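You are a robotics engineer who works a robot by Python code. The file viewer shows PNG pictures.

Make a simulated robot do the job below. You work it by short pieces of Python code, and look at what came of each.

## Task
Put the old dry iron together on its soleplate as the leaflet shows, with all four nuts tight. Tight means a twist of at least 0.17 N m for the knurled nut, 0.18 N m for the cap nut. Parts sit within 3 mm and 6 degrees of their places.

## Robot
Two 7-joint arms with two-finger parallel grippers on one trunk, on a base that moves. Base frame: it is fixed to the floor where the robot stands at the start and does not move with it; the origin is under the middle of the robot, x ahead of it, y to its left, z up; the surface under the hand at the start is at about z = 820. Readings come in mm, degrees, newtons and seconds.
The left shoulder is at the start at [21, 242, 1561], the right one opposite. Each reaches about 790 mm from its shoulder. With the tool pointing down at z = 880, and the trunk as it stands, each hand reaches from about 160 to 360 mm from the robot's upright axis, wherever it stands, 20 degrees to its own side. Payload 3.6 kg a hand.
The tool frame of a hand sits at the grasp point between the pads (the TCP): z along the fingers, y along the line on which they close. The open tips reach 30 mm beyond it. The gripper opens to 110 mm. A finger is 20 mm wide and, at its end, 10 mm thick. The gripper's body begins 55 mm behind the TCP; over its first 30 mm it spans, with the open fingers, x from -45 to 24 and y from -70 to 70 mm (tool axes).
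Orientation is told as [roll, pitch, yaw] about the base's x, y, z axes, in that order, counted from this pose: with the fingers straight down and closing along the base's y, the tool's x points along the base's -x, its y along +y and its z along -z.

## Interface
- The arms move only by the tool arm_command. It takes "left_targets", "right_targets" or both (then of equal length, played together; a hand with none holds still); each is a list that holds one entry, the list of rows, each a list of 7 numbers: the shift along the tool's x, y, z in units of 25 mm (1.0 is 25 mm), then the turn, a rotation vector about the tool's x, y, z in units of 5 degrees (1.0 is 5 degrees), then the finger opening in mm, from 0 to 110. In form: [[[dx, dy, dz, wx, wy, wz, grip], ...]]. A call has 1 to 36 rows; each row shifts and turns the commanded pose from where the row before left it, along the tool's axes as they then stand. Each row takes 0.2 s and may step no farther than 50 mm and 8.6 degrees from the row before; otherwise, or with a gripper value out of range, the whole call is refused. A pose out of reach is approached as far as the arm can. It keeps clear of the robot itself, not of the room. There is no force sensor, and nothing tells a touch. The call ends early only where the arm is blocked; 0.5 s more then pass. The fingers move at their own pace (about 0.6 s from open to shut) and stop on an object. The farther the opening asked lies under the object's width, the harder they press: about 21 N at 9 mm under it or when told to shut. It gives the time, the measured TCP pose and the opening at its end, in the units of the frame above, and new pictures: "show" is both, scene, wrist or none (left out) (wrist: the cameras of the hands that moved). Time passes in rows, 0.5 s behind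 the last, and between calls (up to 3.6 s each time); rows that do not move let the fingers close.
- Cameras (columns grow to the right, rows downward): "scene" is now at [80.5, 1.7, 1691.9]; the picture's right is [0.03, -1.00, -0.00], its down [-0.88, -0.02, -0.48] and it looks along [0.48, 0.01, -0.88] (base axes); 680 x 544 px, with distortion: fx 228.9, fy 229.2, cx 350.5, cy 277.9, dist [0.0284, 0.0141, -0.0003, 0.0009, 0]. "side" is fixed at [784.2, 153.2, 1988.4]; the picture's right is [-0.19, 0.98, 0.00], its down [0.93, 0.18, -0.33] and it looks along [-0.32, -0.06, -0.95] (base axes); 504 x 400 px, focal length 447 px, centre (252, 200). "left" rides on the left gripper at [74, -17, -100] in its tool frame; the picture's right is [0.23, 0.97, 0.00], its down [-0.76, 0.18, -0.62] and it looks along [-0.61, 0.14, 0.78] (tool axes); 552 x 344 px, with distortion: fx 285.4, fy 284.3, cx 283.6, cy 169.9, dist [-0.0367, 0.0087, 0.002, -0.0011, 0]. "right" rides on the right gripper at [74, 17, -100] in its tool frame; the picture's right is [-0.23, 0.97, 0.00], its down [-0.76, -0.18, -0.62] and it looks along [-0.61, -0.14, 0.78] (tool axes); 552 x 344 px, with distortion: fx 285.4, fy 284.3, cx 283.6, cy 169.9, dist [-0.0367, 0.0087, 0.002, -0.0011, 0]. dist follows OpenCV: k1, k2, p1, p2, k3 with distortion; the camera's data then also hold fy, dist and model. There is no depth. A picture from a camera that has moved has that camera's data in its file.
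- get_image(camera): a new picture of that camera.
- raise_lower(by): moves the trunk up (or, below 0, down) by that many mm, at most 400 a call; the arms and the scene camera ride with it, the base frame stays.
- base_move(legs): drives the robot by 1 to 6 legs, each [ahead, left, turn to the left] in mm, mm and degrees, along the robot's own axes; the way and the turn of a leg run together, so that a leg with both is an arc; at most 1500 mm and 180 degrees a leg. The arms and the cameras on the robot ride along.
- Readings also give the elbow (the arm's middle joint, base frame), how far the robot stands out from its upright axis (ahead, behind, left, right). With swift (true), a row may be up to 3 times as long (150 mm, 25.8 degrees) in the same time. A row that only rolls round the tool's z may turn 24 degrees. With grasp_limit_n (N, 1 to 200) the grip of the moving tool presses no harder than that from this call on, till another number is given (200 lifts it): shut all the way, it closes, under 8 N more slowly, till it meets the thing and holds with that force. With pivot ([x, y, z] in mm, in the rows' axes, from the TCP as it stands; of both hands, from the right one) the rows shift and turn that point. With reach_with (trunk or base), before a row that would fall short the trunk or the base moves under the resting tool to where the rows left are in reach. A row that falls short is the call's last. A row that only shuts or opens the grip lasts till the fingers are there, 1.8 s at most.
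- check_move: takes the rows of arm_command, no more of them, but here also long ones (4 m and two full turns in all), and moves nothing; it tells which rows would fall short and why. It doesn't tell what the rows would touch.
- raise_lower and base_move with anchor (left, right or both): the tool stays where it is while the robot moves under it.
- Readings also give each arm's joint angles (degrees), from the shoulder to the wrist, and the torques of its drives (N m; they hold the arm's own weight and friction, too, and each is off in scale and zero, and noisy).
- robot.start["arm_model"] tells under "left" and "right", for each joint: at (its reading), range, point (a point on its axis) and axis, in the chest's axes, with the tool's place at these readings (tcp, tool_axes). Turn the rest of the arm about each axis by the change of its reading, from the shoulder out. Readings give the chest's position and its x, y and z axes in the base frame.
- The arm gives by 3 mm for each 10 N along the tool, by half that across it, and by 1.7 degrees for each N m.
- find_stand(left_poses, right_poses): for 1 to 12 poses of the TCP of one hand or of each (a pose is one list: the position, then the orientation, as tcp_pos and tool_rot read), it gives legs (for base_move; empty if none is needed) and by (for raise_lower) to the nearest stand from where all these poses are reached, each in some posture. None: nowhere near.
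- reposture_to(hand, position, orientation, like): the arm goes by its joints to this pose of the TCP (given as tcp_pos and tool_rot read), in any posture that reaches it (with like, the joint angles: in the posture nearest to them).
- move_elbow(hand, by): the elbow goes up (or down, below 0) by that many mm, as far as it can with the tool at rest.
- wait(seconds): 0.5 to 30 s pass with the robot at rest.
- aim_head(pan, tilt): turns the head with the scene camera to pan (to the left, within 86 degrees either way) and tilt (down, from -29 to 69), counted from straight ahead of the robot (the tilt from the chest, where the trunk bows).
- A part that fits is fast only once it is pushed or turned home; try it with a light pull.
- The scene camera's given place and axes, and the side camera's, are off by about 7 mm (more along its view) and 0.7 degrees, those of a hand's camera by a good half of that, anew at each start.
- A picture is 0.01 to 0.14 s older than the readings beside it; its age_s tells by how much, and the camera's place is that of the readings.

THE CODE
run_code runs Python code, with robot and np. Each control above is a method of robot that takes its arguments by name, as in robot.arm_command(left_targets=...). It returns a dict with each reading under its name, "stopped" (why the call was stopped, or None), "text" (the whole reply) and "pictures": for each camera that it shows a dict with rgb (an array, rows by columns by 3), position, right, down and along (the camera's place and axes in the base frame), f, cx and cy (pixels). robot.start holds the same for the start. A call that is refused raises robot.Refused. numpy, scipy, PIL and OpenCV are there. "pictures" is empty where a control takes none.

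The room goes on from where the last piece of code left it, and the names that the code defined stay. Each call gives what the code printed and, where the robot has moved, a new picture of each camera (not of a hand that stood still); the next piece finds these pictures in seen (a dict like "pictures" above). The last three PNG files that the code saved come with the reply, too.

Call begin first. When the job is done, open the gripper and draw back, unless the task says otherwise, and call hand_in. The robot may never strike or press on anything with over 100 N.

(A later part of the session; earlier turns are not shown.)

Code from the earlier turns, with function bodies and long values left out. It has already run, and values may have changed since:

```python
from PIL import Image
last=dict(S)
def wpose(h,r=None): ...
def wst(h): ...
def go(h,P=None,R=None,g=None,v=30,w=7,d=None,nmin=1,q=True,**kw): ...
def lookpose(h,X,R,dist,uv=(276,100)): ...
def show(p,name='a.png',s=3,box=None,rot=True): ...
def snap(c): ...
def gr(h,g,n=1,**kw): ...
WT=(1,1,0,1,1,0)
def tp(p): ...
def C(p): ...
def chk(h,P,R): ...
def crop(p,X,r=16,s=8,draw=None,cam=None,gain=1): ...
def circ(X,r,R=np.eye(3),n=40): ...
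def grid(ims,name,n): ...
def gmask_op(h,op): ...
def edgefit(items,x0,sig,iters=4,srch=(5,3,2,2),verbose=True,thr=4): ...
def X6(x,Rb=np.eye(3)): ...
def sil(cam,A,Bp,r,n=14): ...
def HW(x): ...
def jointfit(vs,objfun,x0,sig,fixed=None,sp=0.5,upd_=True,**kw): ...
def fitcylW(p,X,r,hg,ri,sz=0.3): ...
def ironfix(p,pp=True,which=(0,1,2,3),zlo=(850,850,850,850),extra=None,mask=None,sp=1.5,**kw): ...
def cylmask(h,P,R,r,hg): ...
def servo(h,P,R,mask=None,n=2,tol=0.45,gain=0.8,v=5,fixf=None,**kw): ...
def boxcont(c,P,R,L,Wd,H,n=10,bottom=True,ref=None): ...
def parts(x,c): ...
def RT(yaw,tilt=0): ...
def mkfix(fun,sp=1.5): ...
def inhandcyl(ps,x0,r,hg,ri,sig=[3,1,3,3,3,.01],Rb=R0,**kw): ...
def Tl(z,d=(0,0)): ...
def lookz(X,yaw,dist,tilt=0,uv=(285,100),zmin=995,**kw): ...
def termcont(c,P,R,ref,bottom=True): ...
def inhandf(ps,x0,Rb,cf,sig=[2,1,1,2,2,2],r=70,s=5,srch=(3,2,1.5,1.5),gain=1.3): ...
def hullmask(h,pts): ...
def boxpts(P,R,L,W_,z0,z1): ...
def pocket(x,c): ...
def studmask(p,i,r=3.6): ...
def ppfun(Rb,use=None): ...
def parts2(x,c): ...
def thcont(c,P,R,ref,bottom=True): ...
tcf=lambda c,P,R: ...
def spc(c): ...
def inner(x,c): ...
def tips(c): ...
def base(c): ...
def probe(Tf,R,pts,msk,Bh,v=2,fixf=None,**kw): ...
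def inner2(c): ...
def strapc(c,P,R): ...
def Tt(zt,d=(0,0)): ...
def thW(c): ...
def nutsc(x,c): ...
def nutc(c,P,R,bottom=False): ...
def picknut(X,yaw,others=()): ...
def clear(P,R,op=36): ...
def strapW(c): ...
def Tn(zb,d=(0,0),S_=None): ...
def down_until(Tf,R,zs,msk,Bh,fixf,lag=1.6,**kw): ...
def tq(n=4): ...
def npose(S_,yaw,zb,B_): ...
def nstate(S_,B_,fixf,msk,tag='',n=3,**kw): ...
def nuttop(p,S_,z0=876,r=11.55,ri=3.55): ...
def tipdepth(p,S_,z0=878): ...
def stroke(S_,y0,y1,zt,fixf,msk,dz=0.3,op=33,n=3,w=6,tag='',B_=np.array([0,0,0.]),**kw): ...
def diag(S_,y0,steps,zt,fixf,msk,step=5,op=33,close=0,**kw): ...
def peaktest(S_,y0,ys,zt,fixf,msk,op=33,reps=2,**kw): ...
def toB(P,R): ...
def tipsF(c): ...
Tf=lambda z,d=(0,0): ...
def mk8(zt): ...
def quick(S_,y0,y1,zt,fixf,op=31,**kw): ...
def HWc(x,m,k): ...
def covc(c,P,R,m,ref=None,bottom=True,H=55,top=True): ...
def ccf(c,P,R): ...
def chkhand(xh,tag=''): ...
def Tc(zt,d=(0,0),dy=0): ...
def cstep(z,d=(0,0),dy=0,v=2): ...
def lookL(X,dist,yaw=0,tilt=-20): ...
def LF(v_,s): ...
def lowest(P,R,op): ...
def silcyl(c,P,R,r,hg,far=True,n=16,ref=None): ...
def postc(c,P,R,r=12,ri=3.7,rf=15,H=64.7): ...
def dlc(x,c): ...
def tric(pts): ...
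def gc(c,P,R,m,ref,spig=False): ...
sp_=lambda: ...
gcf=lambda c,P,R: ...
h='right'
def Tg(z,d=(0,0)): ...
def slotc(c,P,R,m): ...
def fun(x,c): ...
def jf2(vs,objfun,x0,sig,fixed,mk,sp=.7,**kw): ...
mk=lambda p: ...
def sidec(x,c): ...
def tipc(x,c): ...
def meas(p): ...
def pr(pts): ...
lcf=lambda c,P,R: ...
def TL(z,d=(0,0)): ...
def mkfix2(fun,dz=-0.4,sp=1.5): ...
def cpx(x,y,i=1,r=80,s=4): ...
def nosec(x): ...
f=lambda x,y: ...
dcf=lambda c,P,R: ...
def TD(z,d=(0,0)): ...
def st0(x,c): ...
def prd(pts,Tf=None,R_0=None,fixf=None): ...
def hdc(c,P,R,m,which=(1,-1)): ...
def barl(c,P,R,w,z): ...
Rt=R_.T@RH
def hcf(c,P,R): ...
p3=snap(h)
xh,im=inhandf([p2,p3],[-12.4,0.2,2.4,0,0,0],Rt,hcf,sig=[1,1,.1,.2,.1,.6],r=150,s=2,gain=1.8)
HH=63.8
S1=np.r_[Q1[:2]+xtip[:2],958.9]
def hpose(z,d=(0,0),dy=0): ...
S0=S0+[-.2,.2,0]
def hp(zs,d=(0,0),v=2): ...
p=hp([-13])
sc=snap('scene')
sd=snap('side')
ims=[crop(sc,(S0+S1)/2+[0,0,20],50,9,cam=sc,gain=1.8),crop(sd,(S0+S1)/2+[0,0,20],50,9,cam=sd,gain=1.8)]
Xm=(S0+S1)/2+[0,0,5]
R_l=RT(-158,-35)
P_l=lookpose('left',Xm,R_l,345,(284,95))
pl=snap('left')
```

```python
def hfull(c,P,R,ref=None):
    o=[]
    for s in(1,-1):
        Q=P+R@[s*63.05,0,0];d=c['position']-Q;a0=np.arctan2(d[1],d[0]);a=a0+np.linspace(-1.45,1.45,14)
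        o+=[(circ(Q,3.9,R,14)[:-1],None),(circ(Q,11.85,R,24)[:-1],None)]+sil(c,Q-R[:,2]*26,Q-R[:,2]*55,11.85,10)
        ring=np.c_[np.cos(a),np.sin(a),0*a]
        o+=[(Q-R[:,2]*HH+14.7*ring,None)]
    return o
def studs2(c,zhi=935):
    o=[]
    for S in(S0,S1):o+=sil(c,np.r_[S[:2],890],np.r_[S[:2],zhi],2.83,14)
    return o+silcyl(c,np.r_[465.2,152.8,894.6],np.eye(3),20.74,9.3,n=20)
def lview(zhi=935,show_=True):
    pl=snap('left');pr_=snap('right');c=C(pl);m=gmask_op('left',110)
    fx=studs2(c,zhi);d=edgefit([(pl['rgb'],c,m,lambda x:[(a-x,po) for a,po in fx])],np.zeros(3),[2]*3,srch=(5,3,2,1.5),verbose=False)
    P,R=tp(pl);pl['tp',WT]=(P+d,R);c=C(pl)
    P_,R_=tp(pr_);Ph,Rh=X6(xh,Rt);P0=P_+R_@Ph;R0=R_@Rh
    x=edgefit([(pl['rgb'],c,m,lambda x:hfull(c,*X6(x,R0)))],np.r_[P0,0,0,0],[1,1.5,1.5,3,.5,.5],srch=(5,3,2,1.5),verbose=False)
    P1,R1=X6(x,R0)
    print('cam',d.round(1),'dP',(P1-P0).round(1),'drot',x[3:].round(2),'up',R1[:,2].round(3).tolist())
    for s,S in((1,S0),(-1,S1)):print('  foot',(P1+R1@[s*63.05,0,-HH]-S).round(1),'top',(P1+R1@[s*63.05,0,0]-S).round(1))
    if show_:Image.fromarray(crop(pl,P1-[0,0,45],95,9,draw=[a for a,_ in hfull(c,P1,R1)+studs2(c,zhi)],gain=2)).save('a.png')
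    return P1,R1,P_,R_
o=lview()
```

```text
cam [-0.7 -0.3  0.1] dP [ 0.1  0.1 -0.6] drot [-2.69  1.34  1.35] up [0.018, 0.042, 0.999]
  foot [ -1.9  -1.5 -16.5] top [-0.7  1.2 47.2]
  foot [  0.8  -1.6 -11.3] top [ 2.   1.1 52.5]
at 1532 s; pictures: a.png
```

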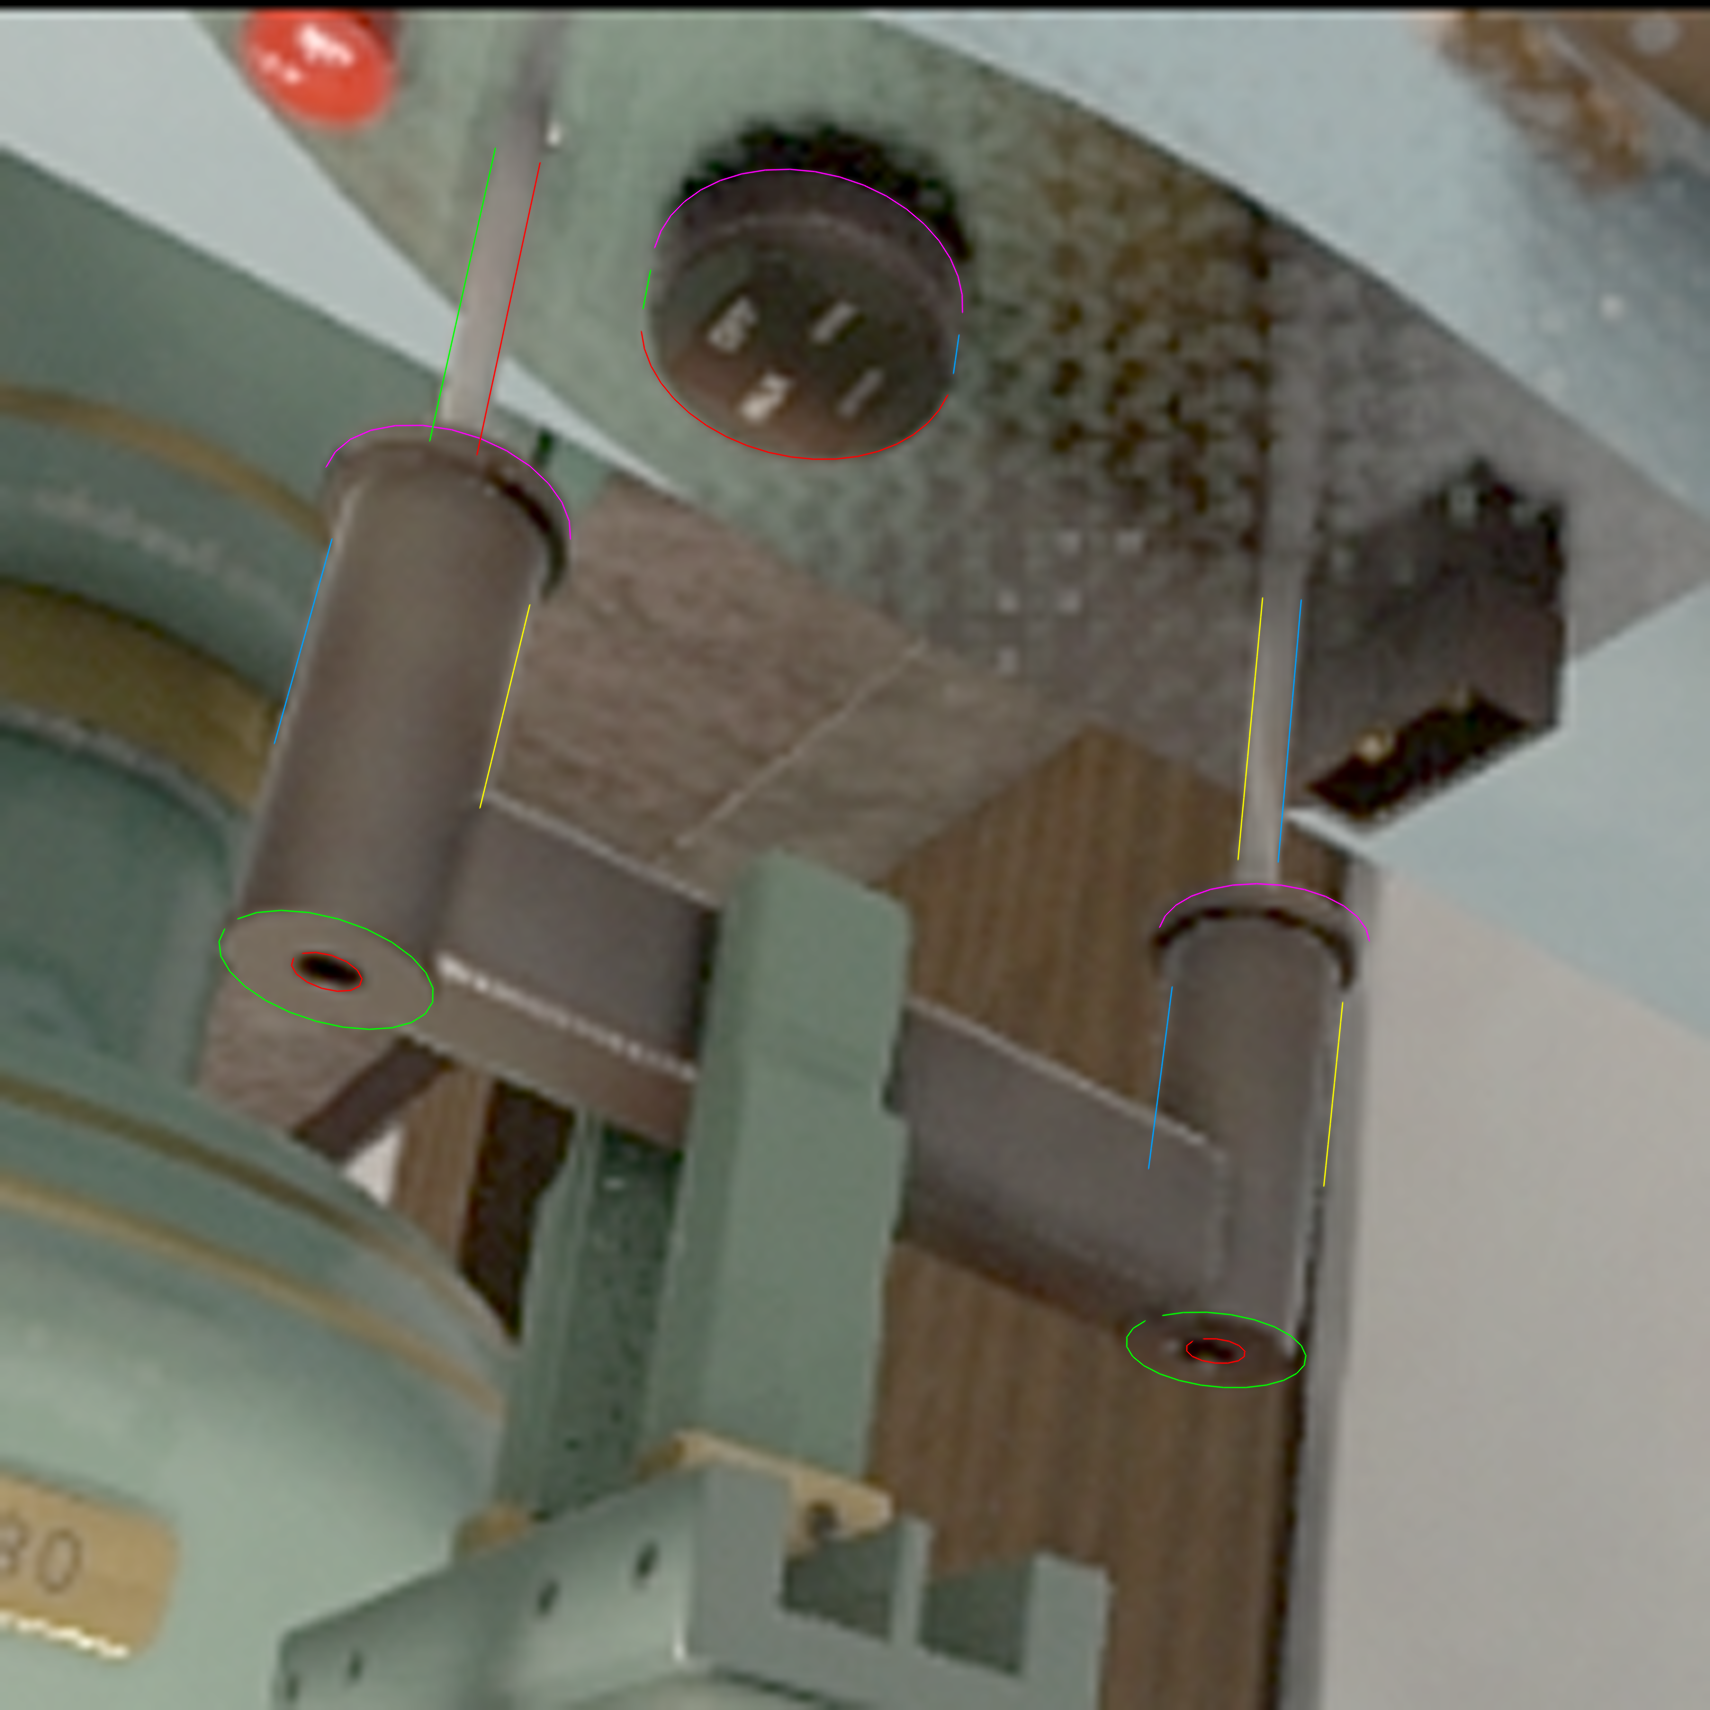

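```python
xh_old=xh.copy()
pr_=snap(h)
xh,im=inhandf([pr_],[-12,0.2,1.85,0.08,-2.4,0.57],Rt,hcf,sig=[1,1,.05,.05,.05,.3],r=150,s=2,gain=1.8)
p=hp([-12]);o=lview(932)
```

```text
edgefit [-11.86, 0.07, 1.84, 0.08, -2.39, 0.42] n 62 med 0.3 sd [0.06, 0.08, 0.05, 0.05, 0.05, 0.09]
-12 [[1.2, 0.8, -12.7], [1.2, 0.7, -12.4]] [14.82, -1.51, 6.41, 0.54, -0.2, -0.09, -0.07]
cam [-0.7 -0.1  0.6] dP [-2.4 -2.4 -1.6] drot [-0.51  0.4   0.94] up [0.003, 0.012, 1.0]
  foot [ -2.6  -2.1 -14.9] top [-2.4 -1.3 48.9]
  foot [ -0.6  -2.3 -13.4] top [-0.4 -1.6 50.4]
at 1532 s; pictures: scene, side, a.png
```

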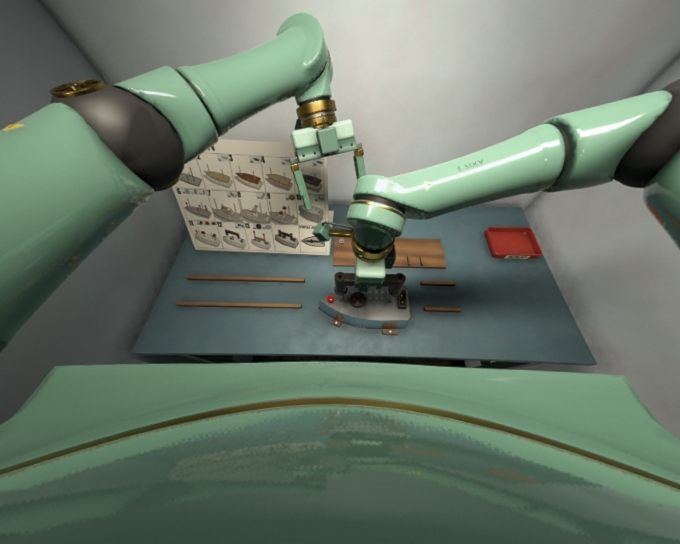

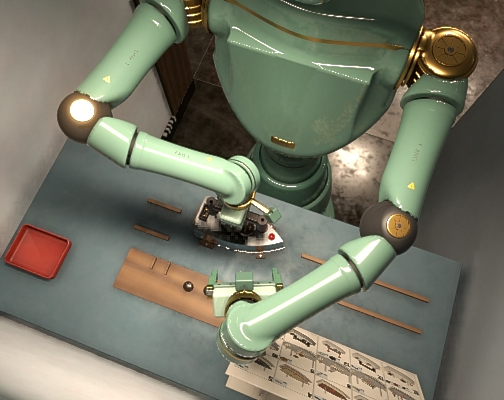

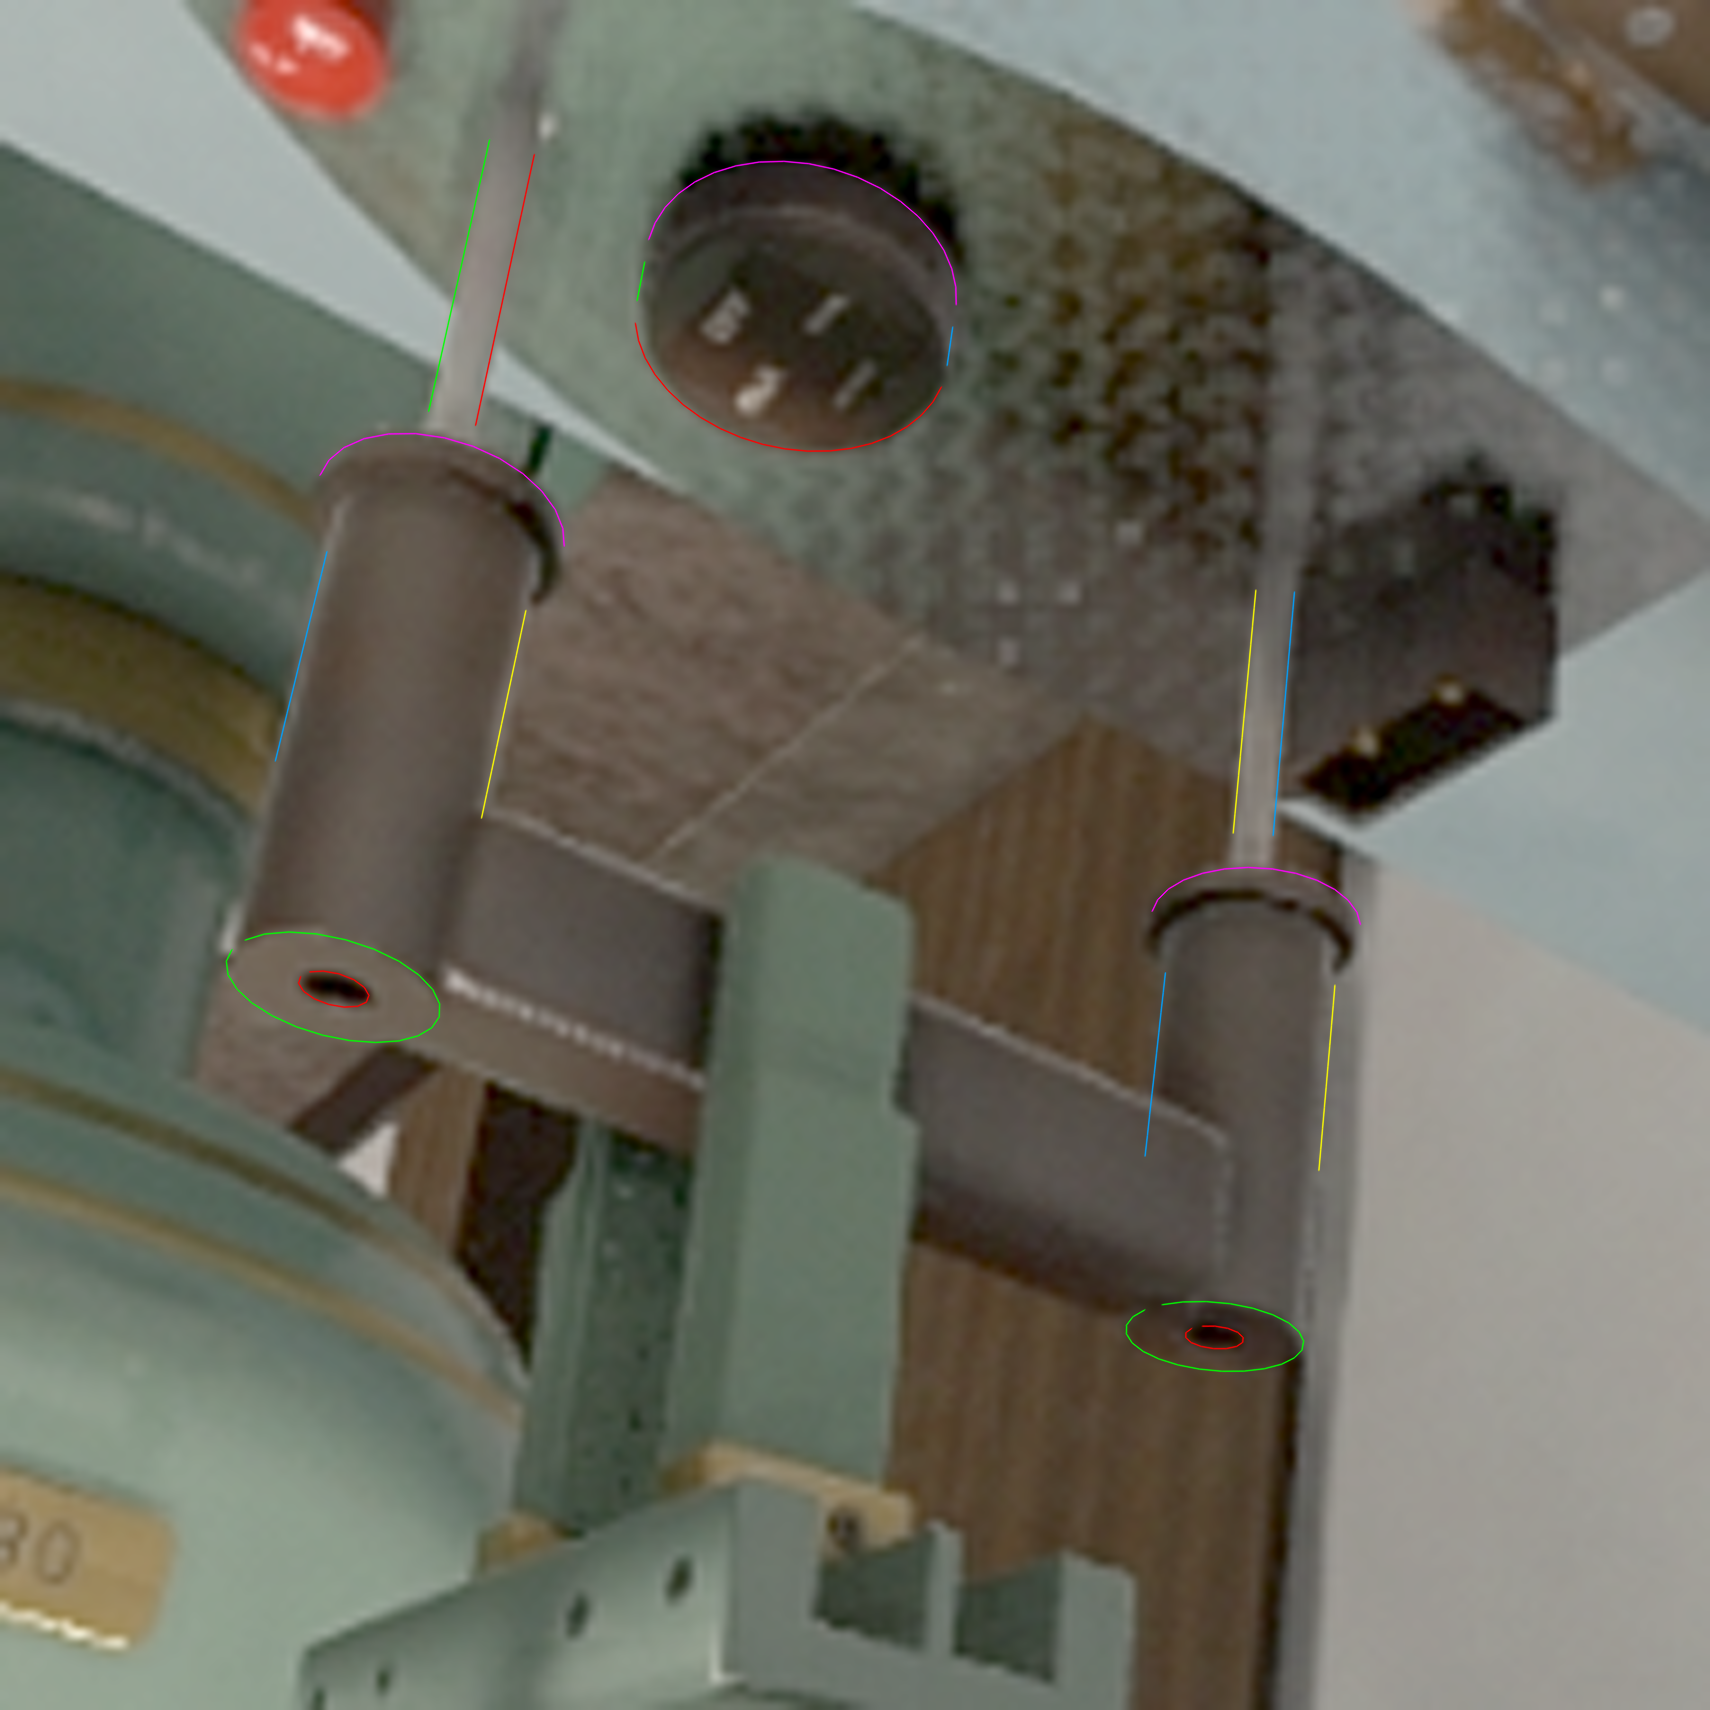

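```python
p=hp([-12,-14,-16,-18,-20,-23],d=(-.3,.8));o=lview(920)
xq,im=inhandf([p],xh,Rt,hcf,sig=[1,1,.05,.05,.05,.3],r=150,s=2,gain=1.8)
```

```text
-12 [[0.8, 0.7, -14.0], [0.7, 0.6, -13.4]] [13.65, -2.35, 6.75, 1.55, -0.24, -0.2, -0.06]
-14 [[-0.4, 1.6, -15.7], [-0.5, 1.5, -15.2]] [14.4, -1.74, 6.71, 0.89, -0.1, -0.26, -0.04]
-16 [[0.4, 1.1, -17.4], [0.4, 0.9, -16.9]] [13.82, -1.51, 6.9, 1.04, -0.22, -0.19, -0.02]
-18 [[-0.2, -0.6, -18.7], [-0.0, -0.8, -18.3]] [13.87, -1.01, 6.5, 1.81, -0.15, -0.13, -0.06]
-20 [[0.5, 1.0, -21.2], [0.7, 0.9, -21.1]] [13.88, -2.18, 6.78, 1.27, 0.07, 0.01, -0.11]
-23 [[-0.5, 0.7, -23.9], [-0.2, 0.6, -23.6]] [13.04, -0.94, 5.85, 1.79, 0.04, -0.14, -0.03]
cam [-1.3 -0.9 -0.4] dP [-0.4 -1.7 -0.7] drot [-0.63  0.26  1.11] up [0.001, 0.014, 1.0]
  foot [ -2.4  -1.6 -25.4] top [-2.3 -0.8 38.4]
  foot [  0.4  -1.8 -23.7] top [ 0.4 -1.  40.1]
edgefit [-11.83, 0.08, 1.83, 0.08, -2.39, 0.39] n 60 med 0.26 sd [0.06, 0.08, 0.05, 0.05, 0.05, 0.09]
at 1535 s; pictures: scene, right, side, a.png
```

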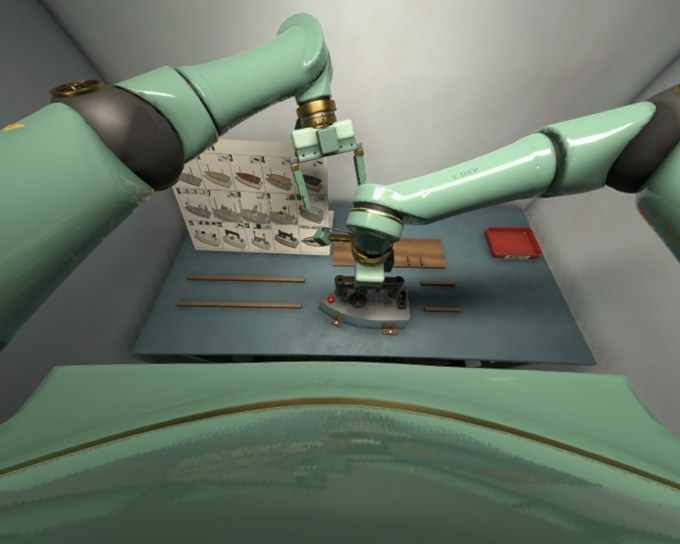

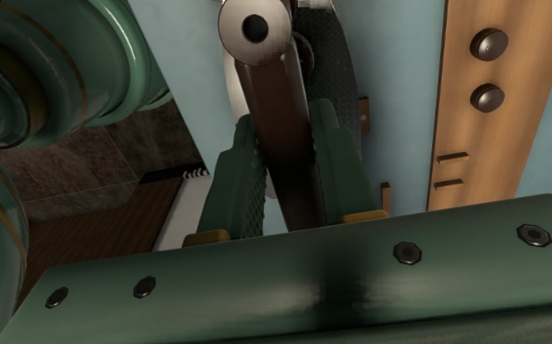

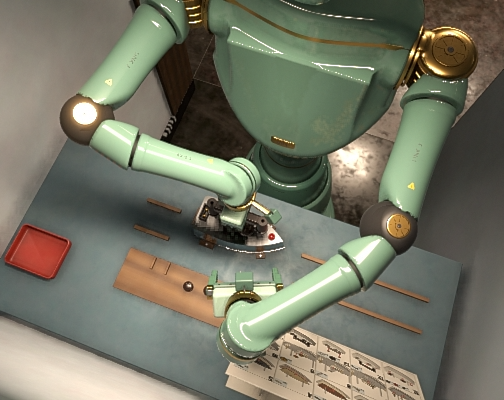

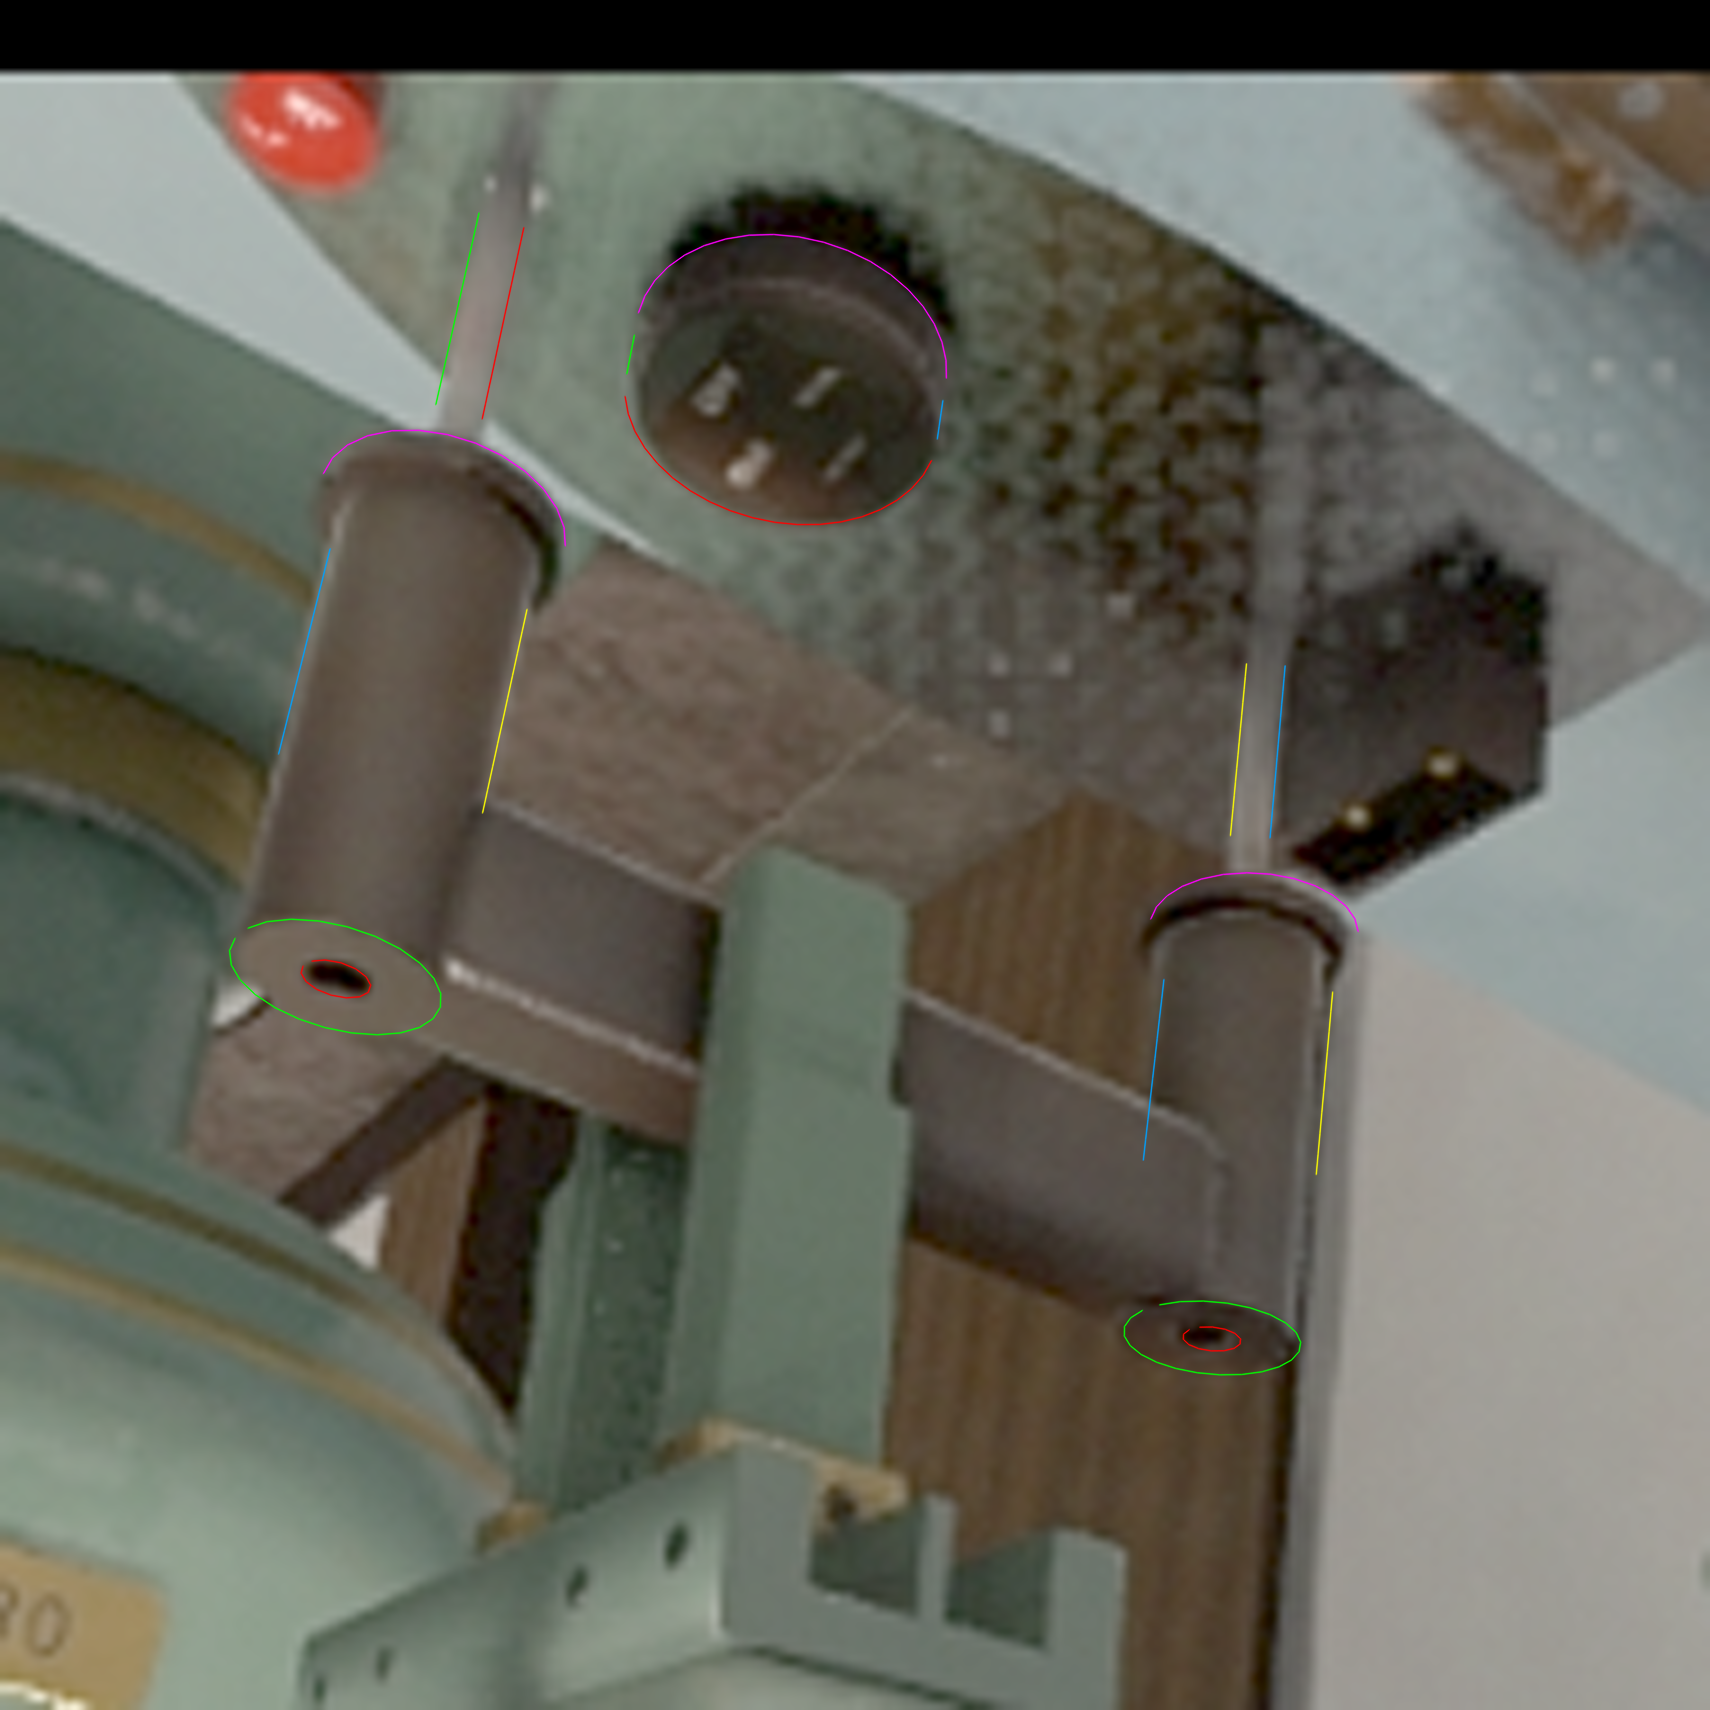

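```python
xh[4]-=0.5;xh[0]+=0.1
def hp2(zs,d=(0,0),v=2,lag=1.0):
    for z in zs:
        P,R=hpose(z,d);go(h,P,R,v=v,q=False);P_,R_=wpose(h);t=last['right_joint torques']
        print(z,(P_-P).round(1),t)
        if P_[2]-P[2]>lag:break
    return z
z=hp2(list(range(-25,-72,-3)),d=(-.3,.8),v=3)
p=snap(h);xq,im=inhandf([p],xh,Rt,hcf,sig=[1,1,.05,.05,.05,.3],r=150,s=2,gain=1.8)
pl=snap('left');show(pl,'a.png',3,box=(150,0,450,200))
```

```text
-25 [-0.8 -0.9 -1.6] [14.25, -1.19, 6.76, 1.51, -0.11, -0.28, -0.12]
-28 [ 0.6 -1.  -1.1] [13.53, -2.16, 6.51, 1.08, -0.11, -0.17, 0.01]
-31 [-0.7 -0.4 -0.7] [13.86, -2.17, 6.71, 1.72, -0.16, -0.14, -0.03]
-34 [-0.7 -0.7 -1.2] [13.78, -1.43, 7.18, 1.8, -0.21, -0.25, -0.05]
-37 [ 1.1  0.4 -0.1] [13.92, -1.87, 6.54, 1.66, -0.1, -0.25, 0.04]
-40 [ 0.6  0.2 -0. ] [13.53, -1.84, 6.08, 1.39, -0.04, -0.2, -0.13]
-43 [-0.1 -0.2 -0.8] [13.73, -1.78, 6.87, 1.47, -0.09, -0.28, -0.08]
-46 [ 1.6 -0.3  0.3] [14.55, -1.37, 6.98, 1.01, -0.04, -0.25, -0.14]
-49 [ 0.3 -0.2 -0.2] [13.7, -1.44, 6.26, 2.11, -0.24, -0.22, -0.03]
-52 [ 0.4 -1.1 -1.7] [14.05, -2.05, 6.65, 1.62, -0.06, -0.2, -0.07]
-55 [-0.4  0.5  0.1] [14.03, -1.75, 6.75, 2.42, -0.17, -0.18, -0.13]
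-58 [-0.3  0.1 -1.3] [13.7, -2.23, 7.06, 1.37, -0.07, -0.28, -0.07]
-61 [-0.3  0.4 -0.8] [13.71, -1.3, 6.2, 2.32, -0.16, -0.21, -0.04]
-64 [-0.5 -0.1  0.2] [13.93, -2.39, 6.57, 2.18, -0.19, -0.24, -0.09]
-67 [-0.  -0.4  0.2] [13.97, -2.33, 6.44, 1.82, -0.19, -0.24, -0.04]
-70 [ 0.2 -0.5 -0.6] [13.77, -1.78, 6.7, 1.87, -0.1, -0.08, -0.02]
edgefit [-11.85, 0.12, 1.83, 0.08, -2.88, 0.38] n 58 med 0.31 sd [0.06, 0.08, 0.05, 0.05, 0.05, 0.08]
at 1545 s; pictures: scene, right, side, a.png
```

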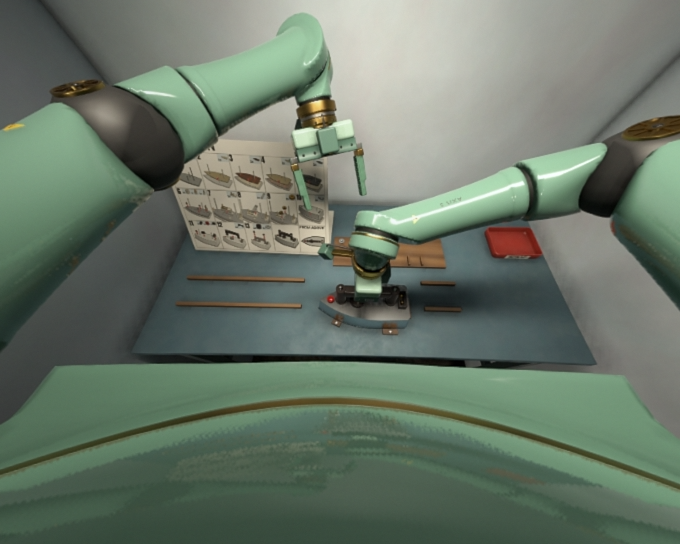

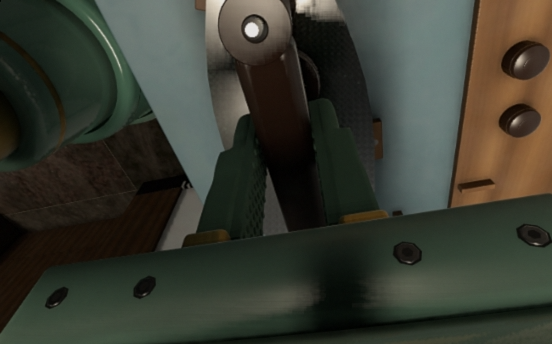

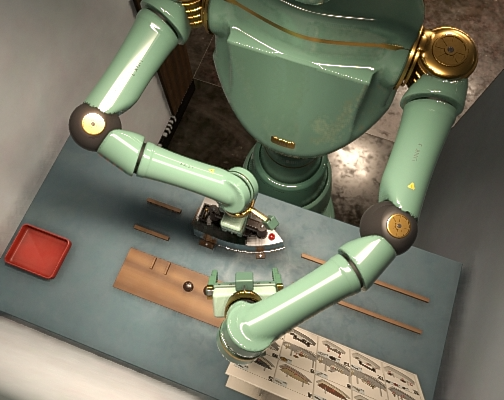

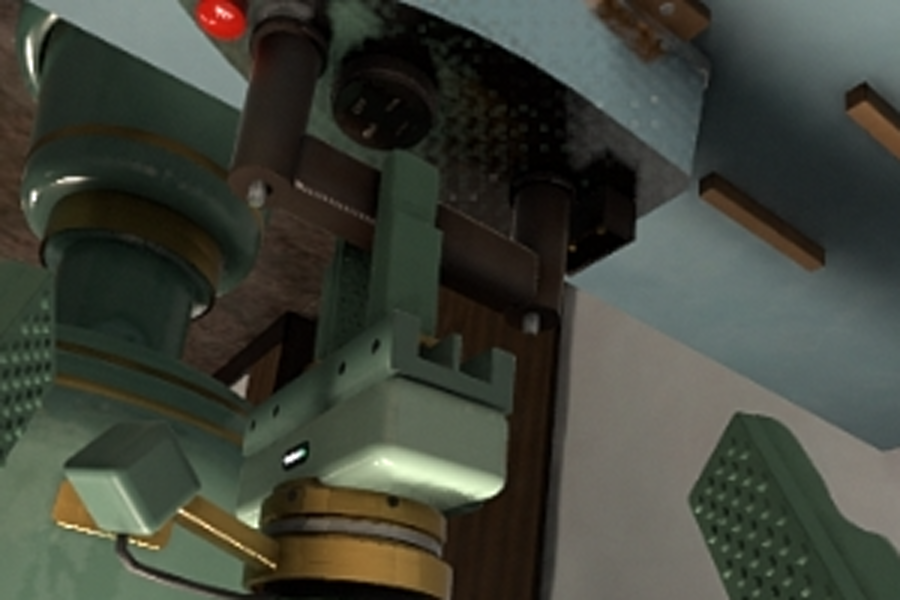

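```python
z=hp2([-72,-73.5,-75,-76.5,-78],d=(-.3,.8),v=2,lag=1.6)
go(h,*hpose(z+2,(-.3,.8)),v=2,q=False);gr(h,44)
go(h,d=(0,0,40),v=10,q=False);go(h,d=(0,0,50),g=70,v=20)
pl=snap('left');show(pl,'b.png',5,box=(200,0,420,130))
go('left',[620,330,1140],RT(-125,-15),v=25,q=False);go('left',[540,392,1139],RT(-90),v=25)
vt=[]
for yaw,tl,dist,X in((-90,0,200,S0),(-170,-10,230,(S0+S1)/2),(-90,0,200,S1),(-20,0,200,S1)):
    vt.append(lookz(X,yaw,dist,tilt=tl,uv=(285,90),zmin=1005))
ims=[crop(q,S-[0,0,8],32,7,gain=1.8) for S in(S0,S1) for q in vt];grid(ims,'a.png',4)
```

```text
-72 [-0.8 -0.5 -1.5] [13.6, -1.25, 6.45, 1.85, -0.06, -0.15, -0.01]
-73.5 [-0.2 -0.2 -0.7] [13.92, -1.91, 6.21, 2.15, 0.04, -0.08, 0.13]
-75 [ 0.2 -0.2  0.4] [12.86, -0.58, 4.95, 2.22, -0.19, -0.39, -0.07]
-76.5 [ 0.  -0.1  1.9] [10.52, -1.95, 4.2, 1.5, -0.1, -0.32, 0.02]
opening 43.9
right [ 466.85  143.04 1039.  ] [  0.1   2.9 -90.6] op 69.8 err [ 1.68 -1.43 -1.63] [ 0.02 -0.15 -0.4 ] elb [ 473.9  -144.37 1303.2 ] q [  94   20 -106  117 -122   86  -17]
left [ 540.74  390.54 1138.  ] [ -0.1   0.1 -89.9] op 110.0 err [ 0.74 -1.46 -1.  ] [0.1 0.1 0.1] elb [ 393.86  639.24 1330.7 ] q [ 100   50  -94  116  129 -108   10]
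at 1562 s; pictures: scene, right, left, side, b.png, a.png
```

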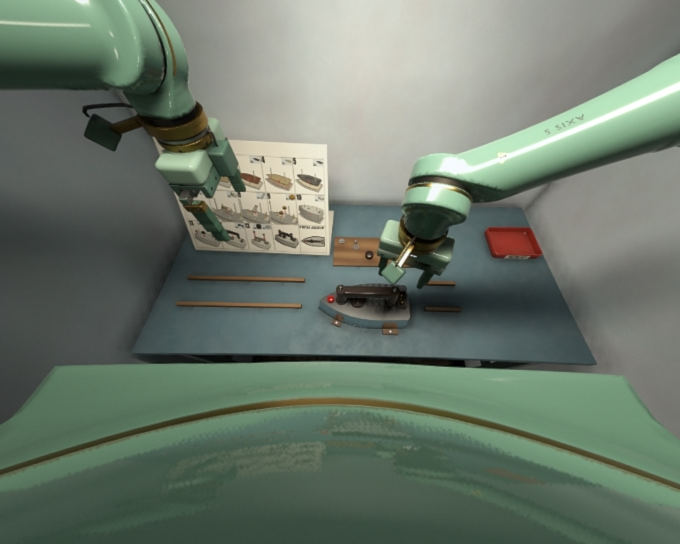

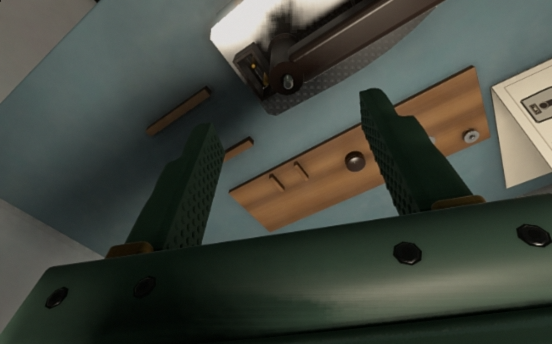

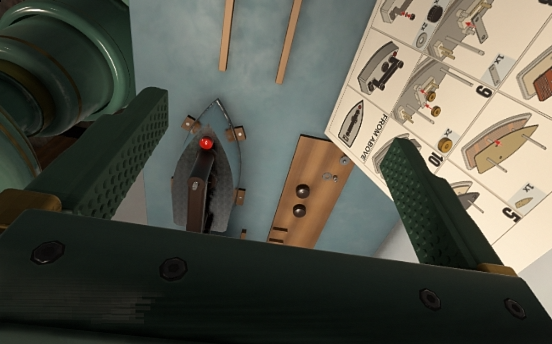

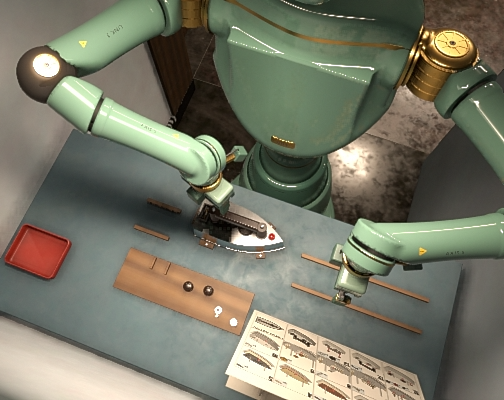

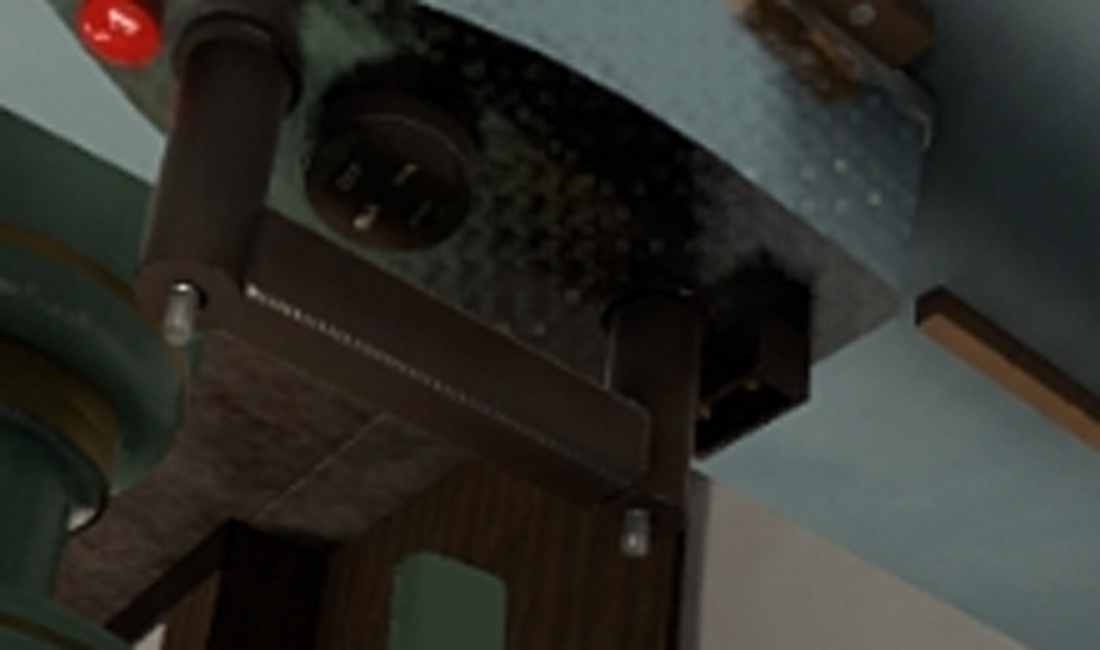

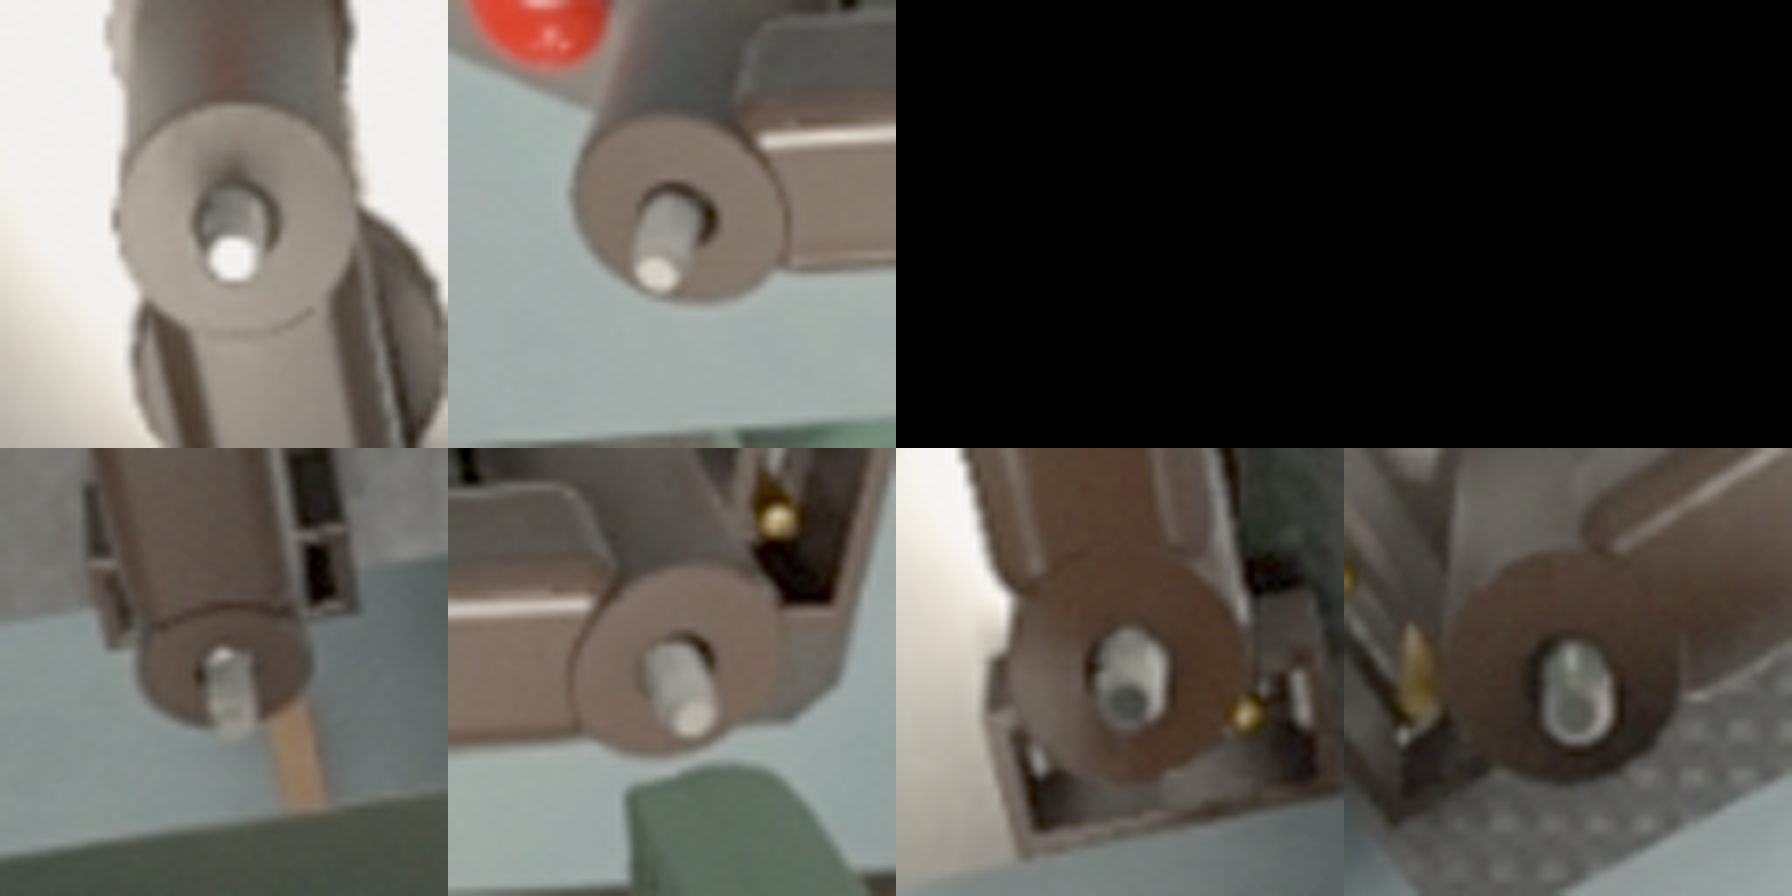

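```python
def topc(x,c):
    o=[]
    for i in(0,1):
        Q=np.r_[x[2*i:2*i+2],x[4]];S=np.r_[x[5+2*i:7+2*i],x[9]]
        o+=[(circ(Q,11.85,n=30)[:-1],None),(circ(S,1.95,n=14)[:-1],None)]
    return o
xt=jointfit(vt,topc,np.r_[S0[:2],S1[:2],948.1,S0[:2],S1[:2],958.9],[1]*10,sp=.7)
go(h,[560,60,1050],RT(-90),q=False)
for hand in('right','left'):
    for P in([691,202,866],[676,155,859.5]):
        for yaw,tl in((-270,-10),(-225,0),(-180,15),(-45,-10),(0,-25),(90,-10),(45,0)):
            if hand=='right' and yaw>0 or hand=='left' and yaw<-200:continue
            R_=RT(yaw,tl)
            try:
                t=chk(hand,P,R_)['text']
            except Exception as e:t=str(e)
            print(hand,P,yaw,tl,t[:230].replace('hand would fall short','FS'))
```

```text
jointfit [466.24, 194.42, 465.07, 68.8, 948.34, 466.14, 195.47, 465.43, 69.09, 959.74] views [-0.3, 0.2, -0.2, 0.2, -0.2, -0.1, -0.2, -0.4, -0.1, -0.1, 1.0, 0.0]
right [691, 202, 866] -270 -10 right FS: row 22, 23 (row 22: the arm is stretched; short by 12.0 mm and 7.0 degrees; the last pose is in reach with the trunk moved by -150.0 mm; with reach_with the robot looks for a place from which the rows 
right [691, 202, 866] -225 0 right FS: row 16, 17 (row 16: the arm is stretched; short by 17.0 mm and 8.0 degrees; the last pose is in reach with the trunk moved by -150.0 mm; with reach_with the robot looks for a place from which the rows 
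right [691, 202, 866] -180 15 every row is in reach
right [691, 202, 866] -45 -10 right FS: row 7 (row 7: joint 2 at its end (1 is at the shoulder); short by 27.0 mm and 5.0 degrees; the last pose is in reach with the trunk moved by -150.0 mm; with reach_with the robot looks for a place from 
right [691, 202, 866] 0 -25 every row is in reach
right [676, 155, 859.5] -270 -10 every row is in reach
right [676, 155, 859.5] -225 0 every row is in reach
right [676, 155, 859.5] -180 15 every row is in reach
right [676, 155, 859.5] -45 -10 every row is in reach
right [676, 155, 859.5] 0 -25 every row is in reach
left [691, 202, 866] -180 15 every row is in reach
left [691, 202, 866] -45 -10 every row is in reach
left [691, 202, 866] 0 -25 every row is in reach
left [691, 202, 866] 90 -10 left FS: row 22, 23 (row 22: the arm is stretched; short by 9.0 mm and 4.0 degrees; the last pose is in reach with the trunk moved by -150.0 mm; with reach_with the robot looks for a place from which the rows ar
left [691, 202, 866] 45 0 left FS: row 17 (row 17: the arm is stretched; short by 15.0 mm and 5.0 degrees; the last pose is in reach with the trunk moved by -100.0 mm; with reach_with the robot looks for a place from which the rows are i
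left [676, 155, 859.5] -180 15 every row is in reach
left [676, 155, 859.5] -45 -10 every row is in reach
left [676, 155, 859.5] 0 -25 every row is in reach
left [676, 155, 859.5] 90 -10 left FS: row 22, 23 (row 22: joint 2 at its end (1 is at the shoulder); short by 17.0 mm and 7.0 degrees; the last pose is in reach with the trunk moved by -150.0 mm; with reach_with the robot looks for a place 
left [676, 155, 859.5] 45 0 left FS: row 17 (row 17: the arm is stretched; short by 25.0 mm and 8.0 degrees; the last pose is in reach with the trunk moved by -150.0 mm; with reach_with the robot looks for a place from which the rows are i
at 1565 s; pictures: scene, right, side
```

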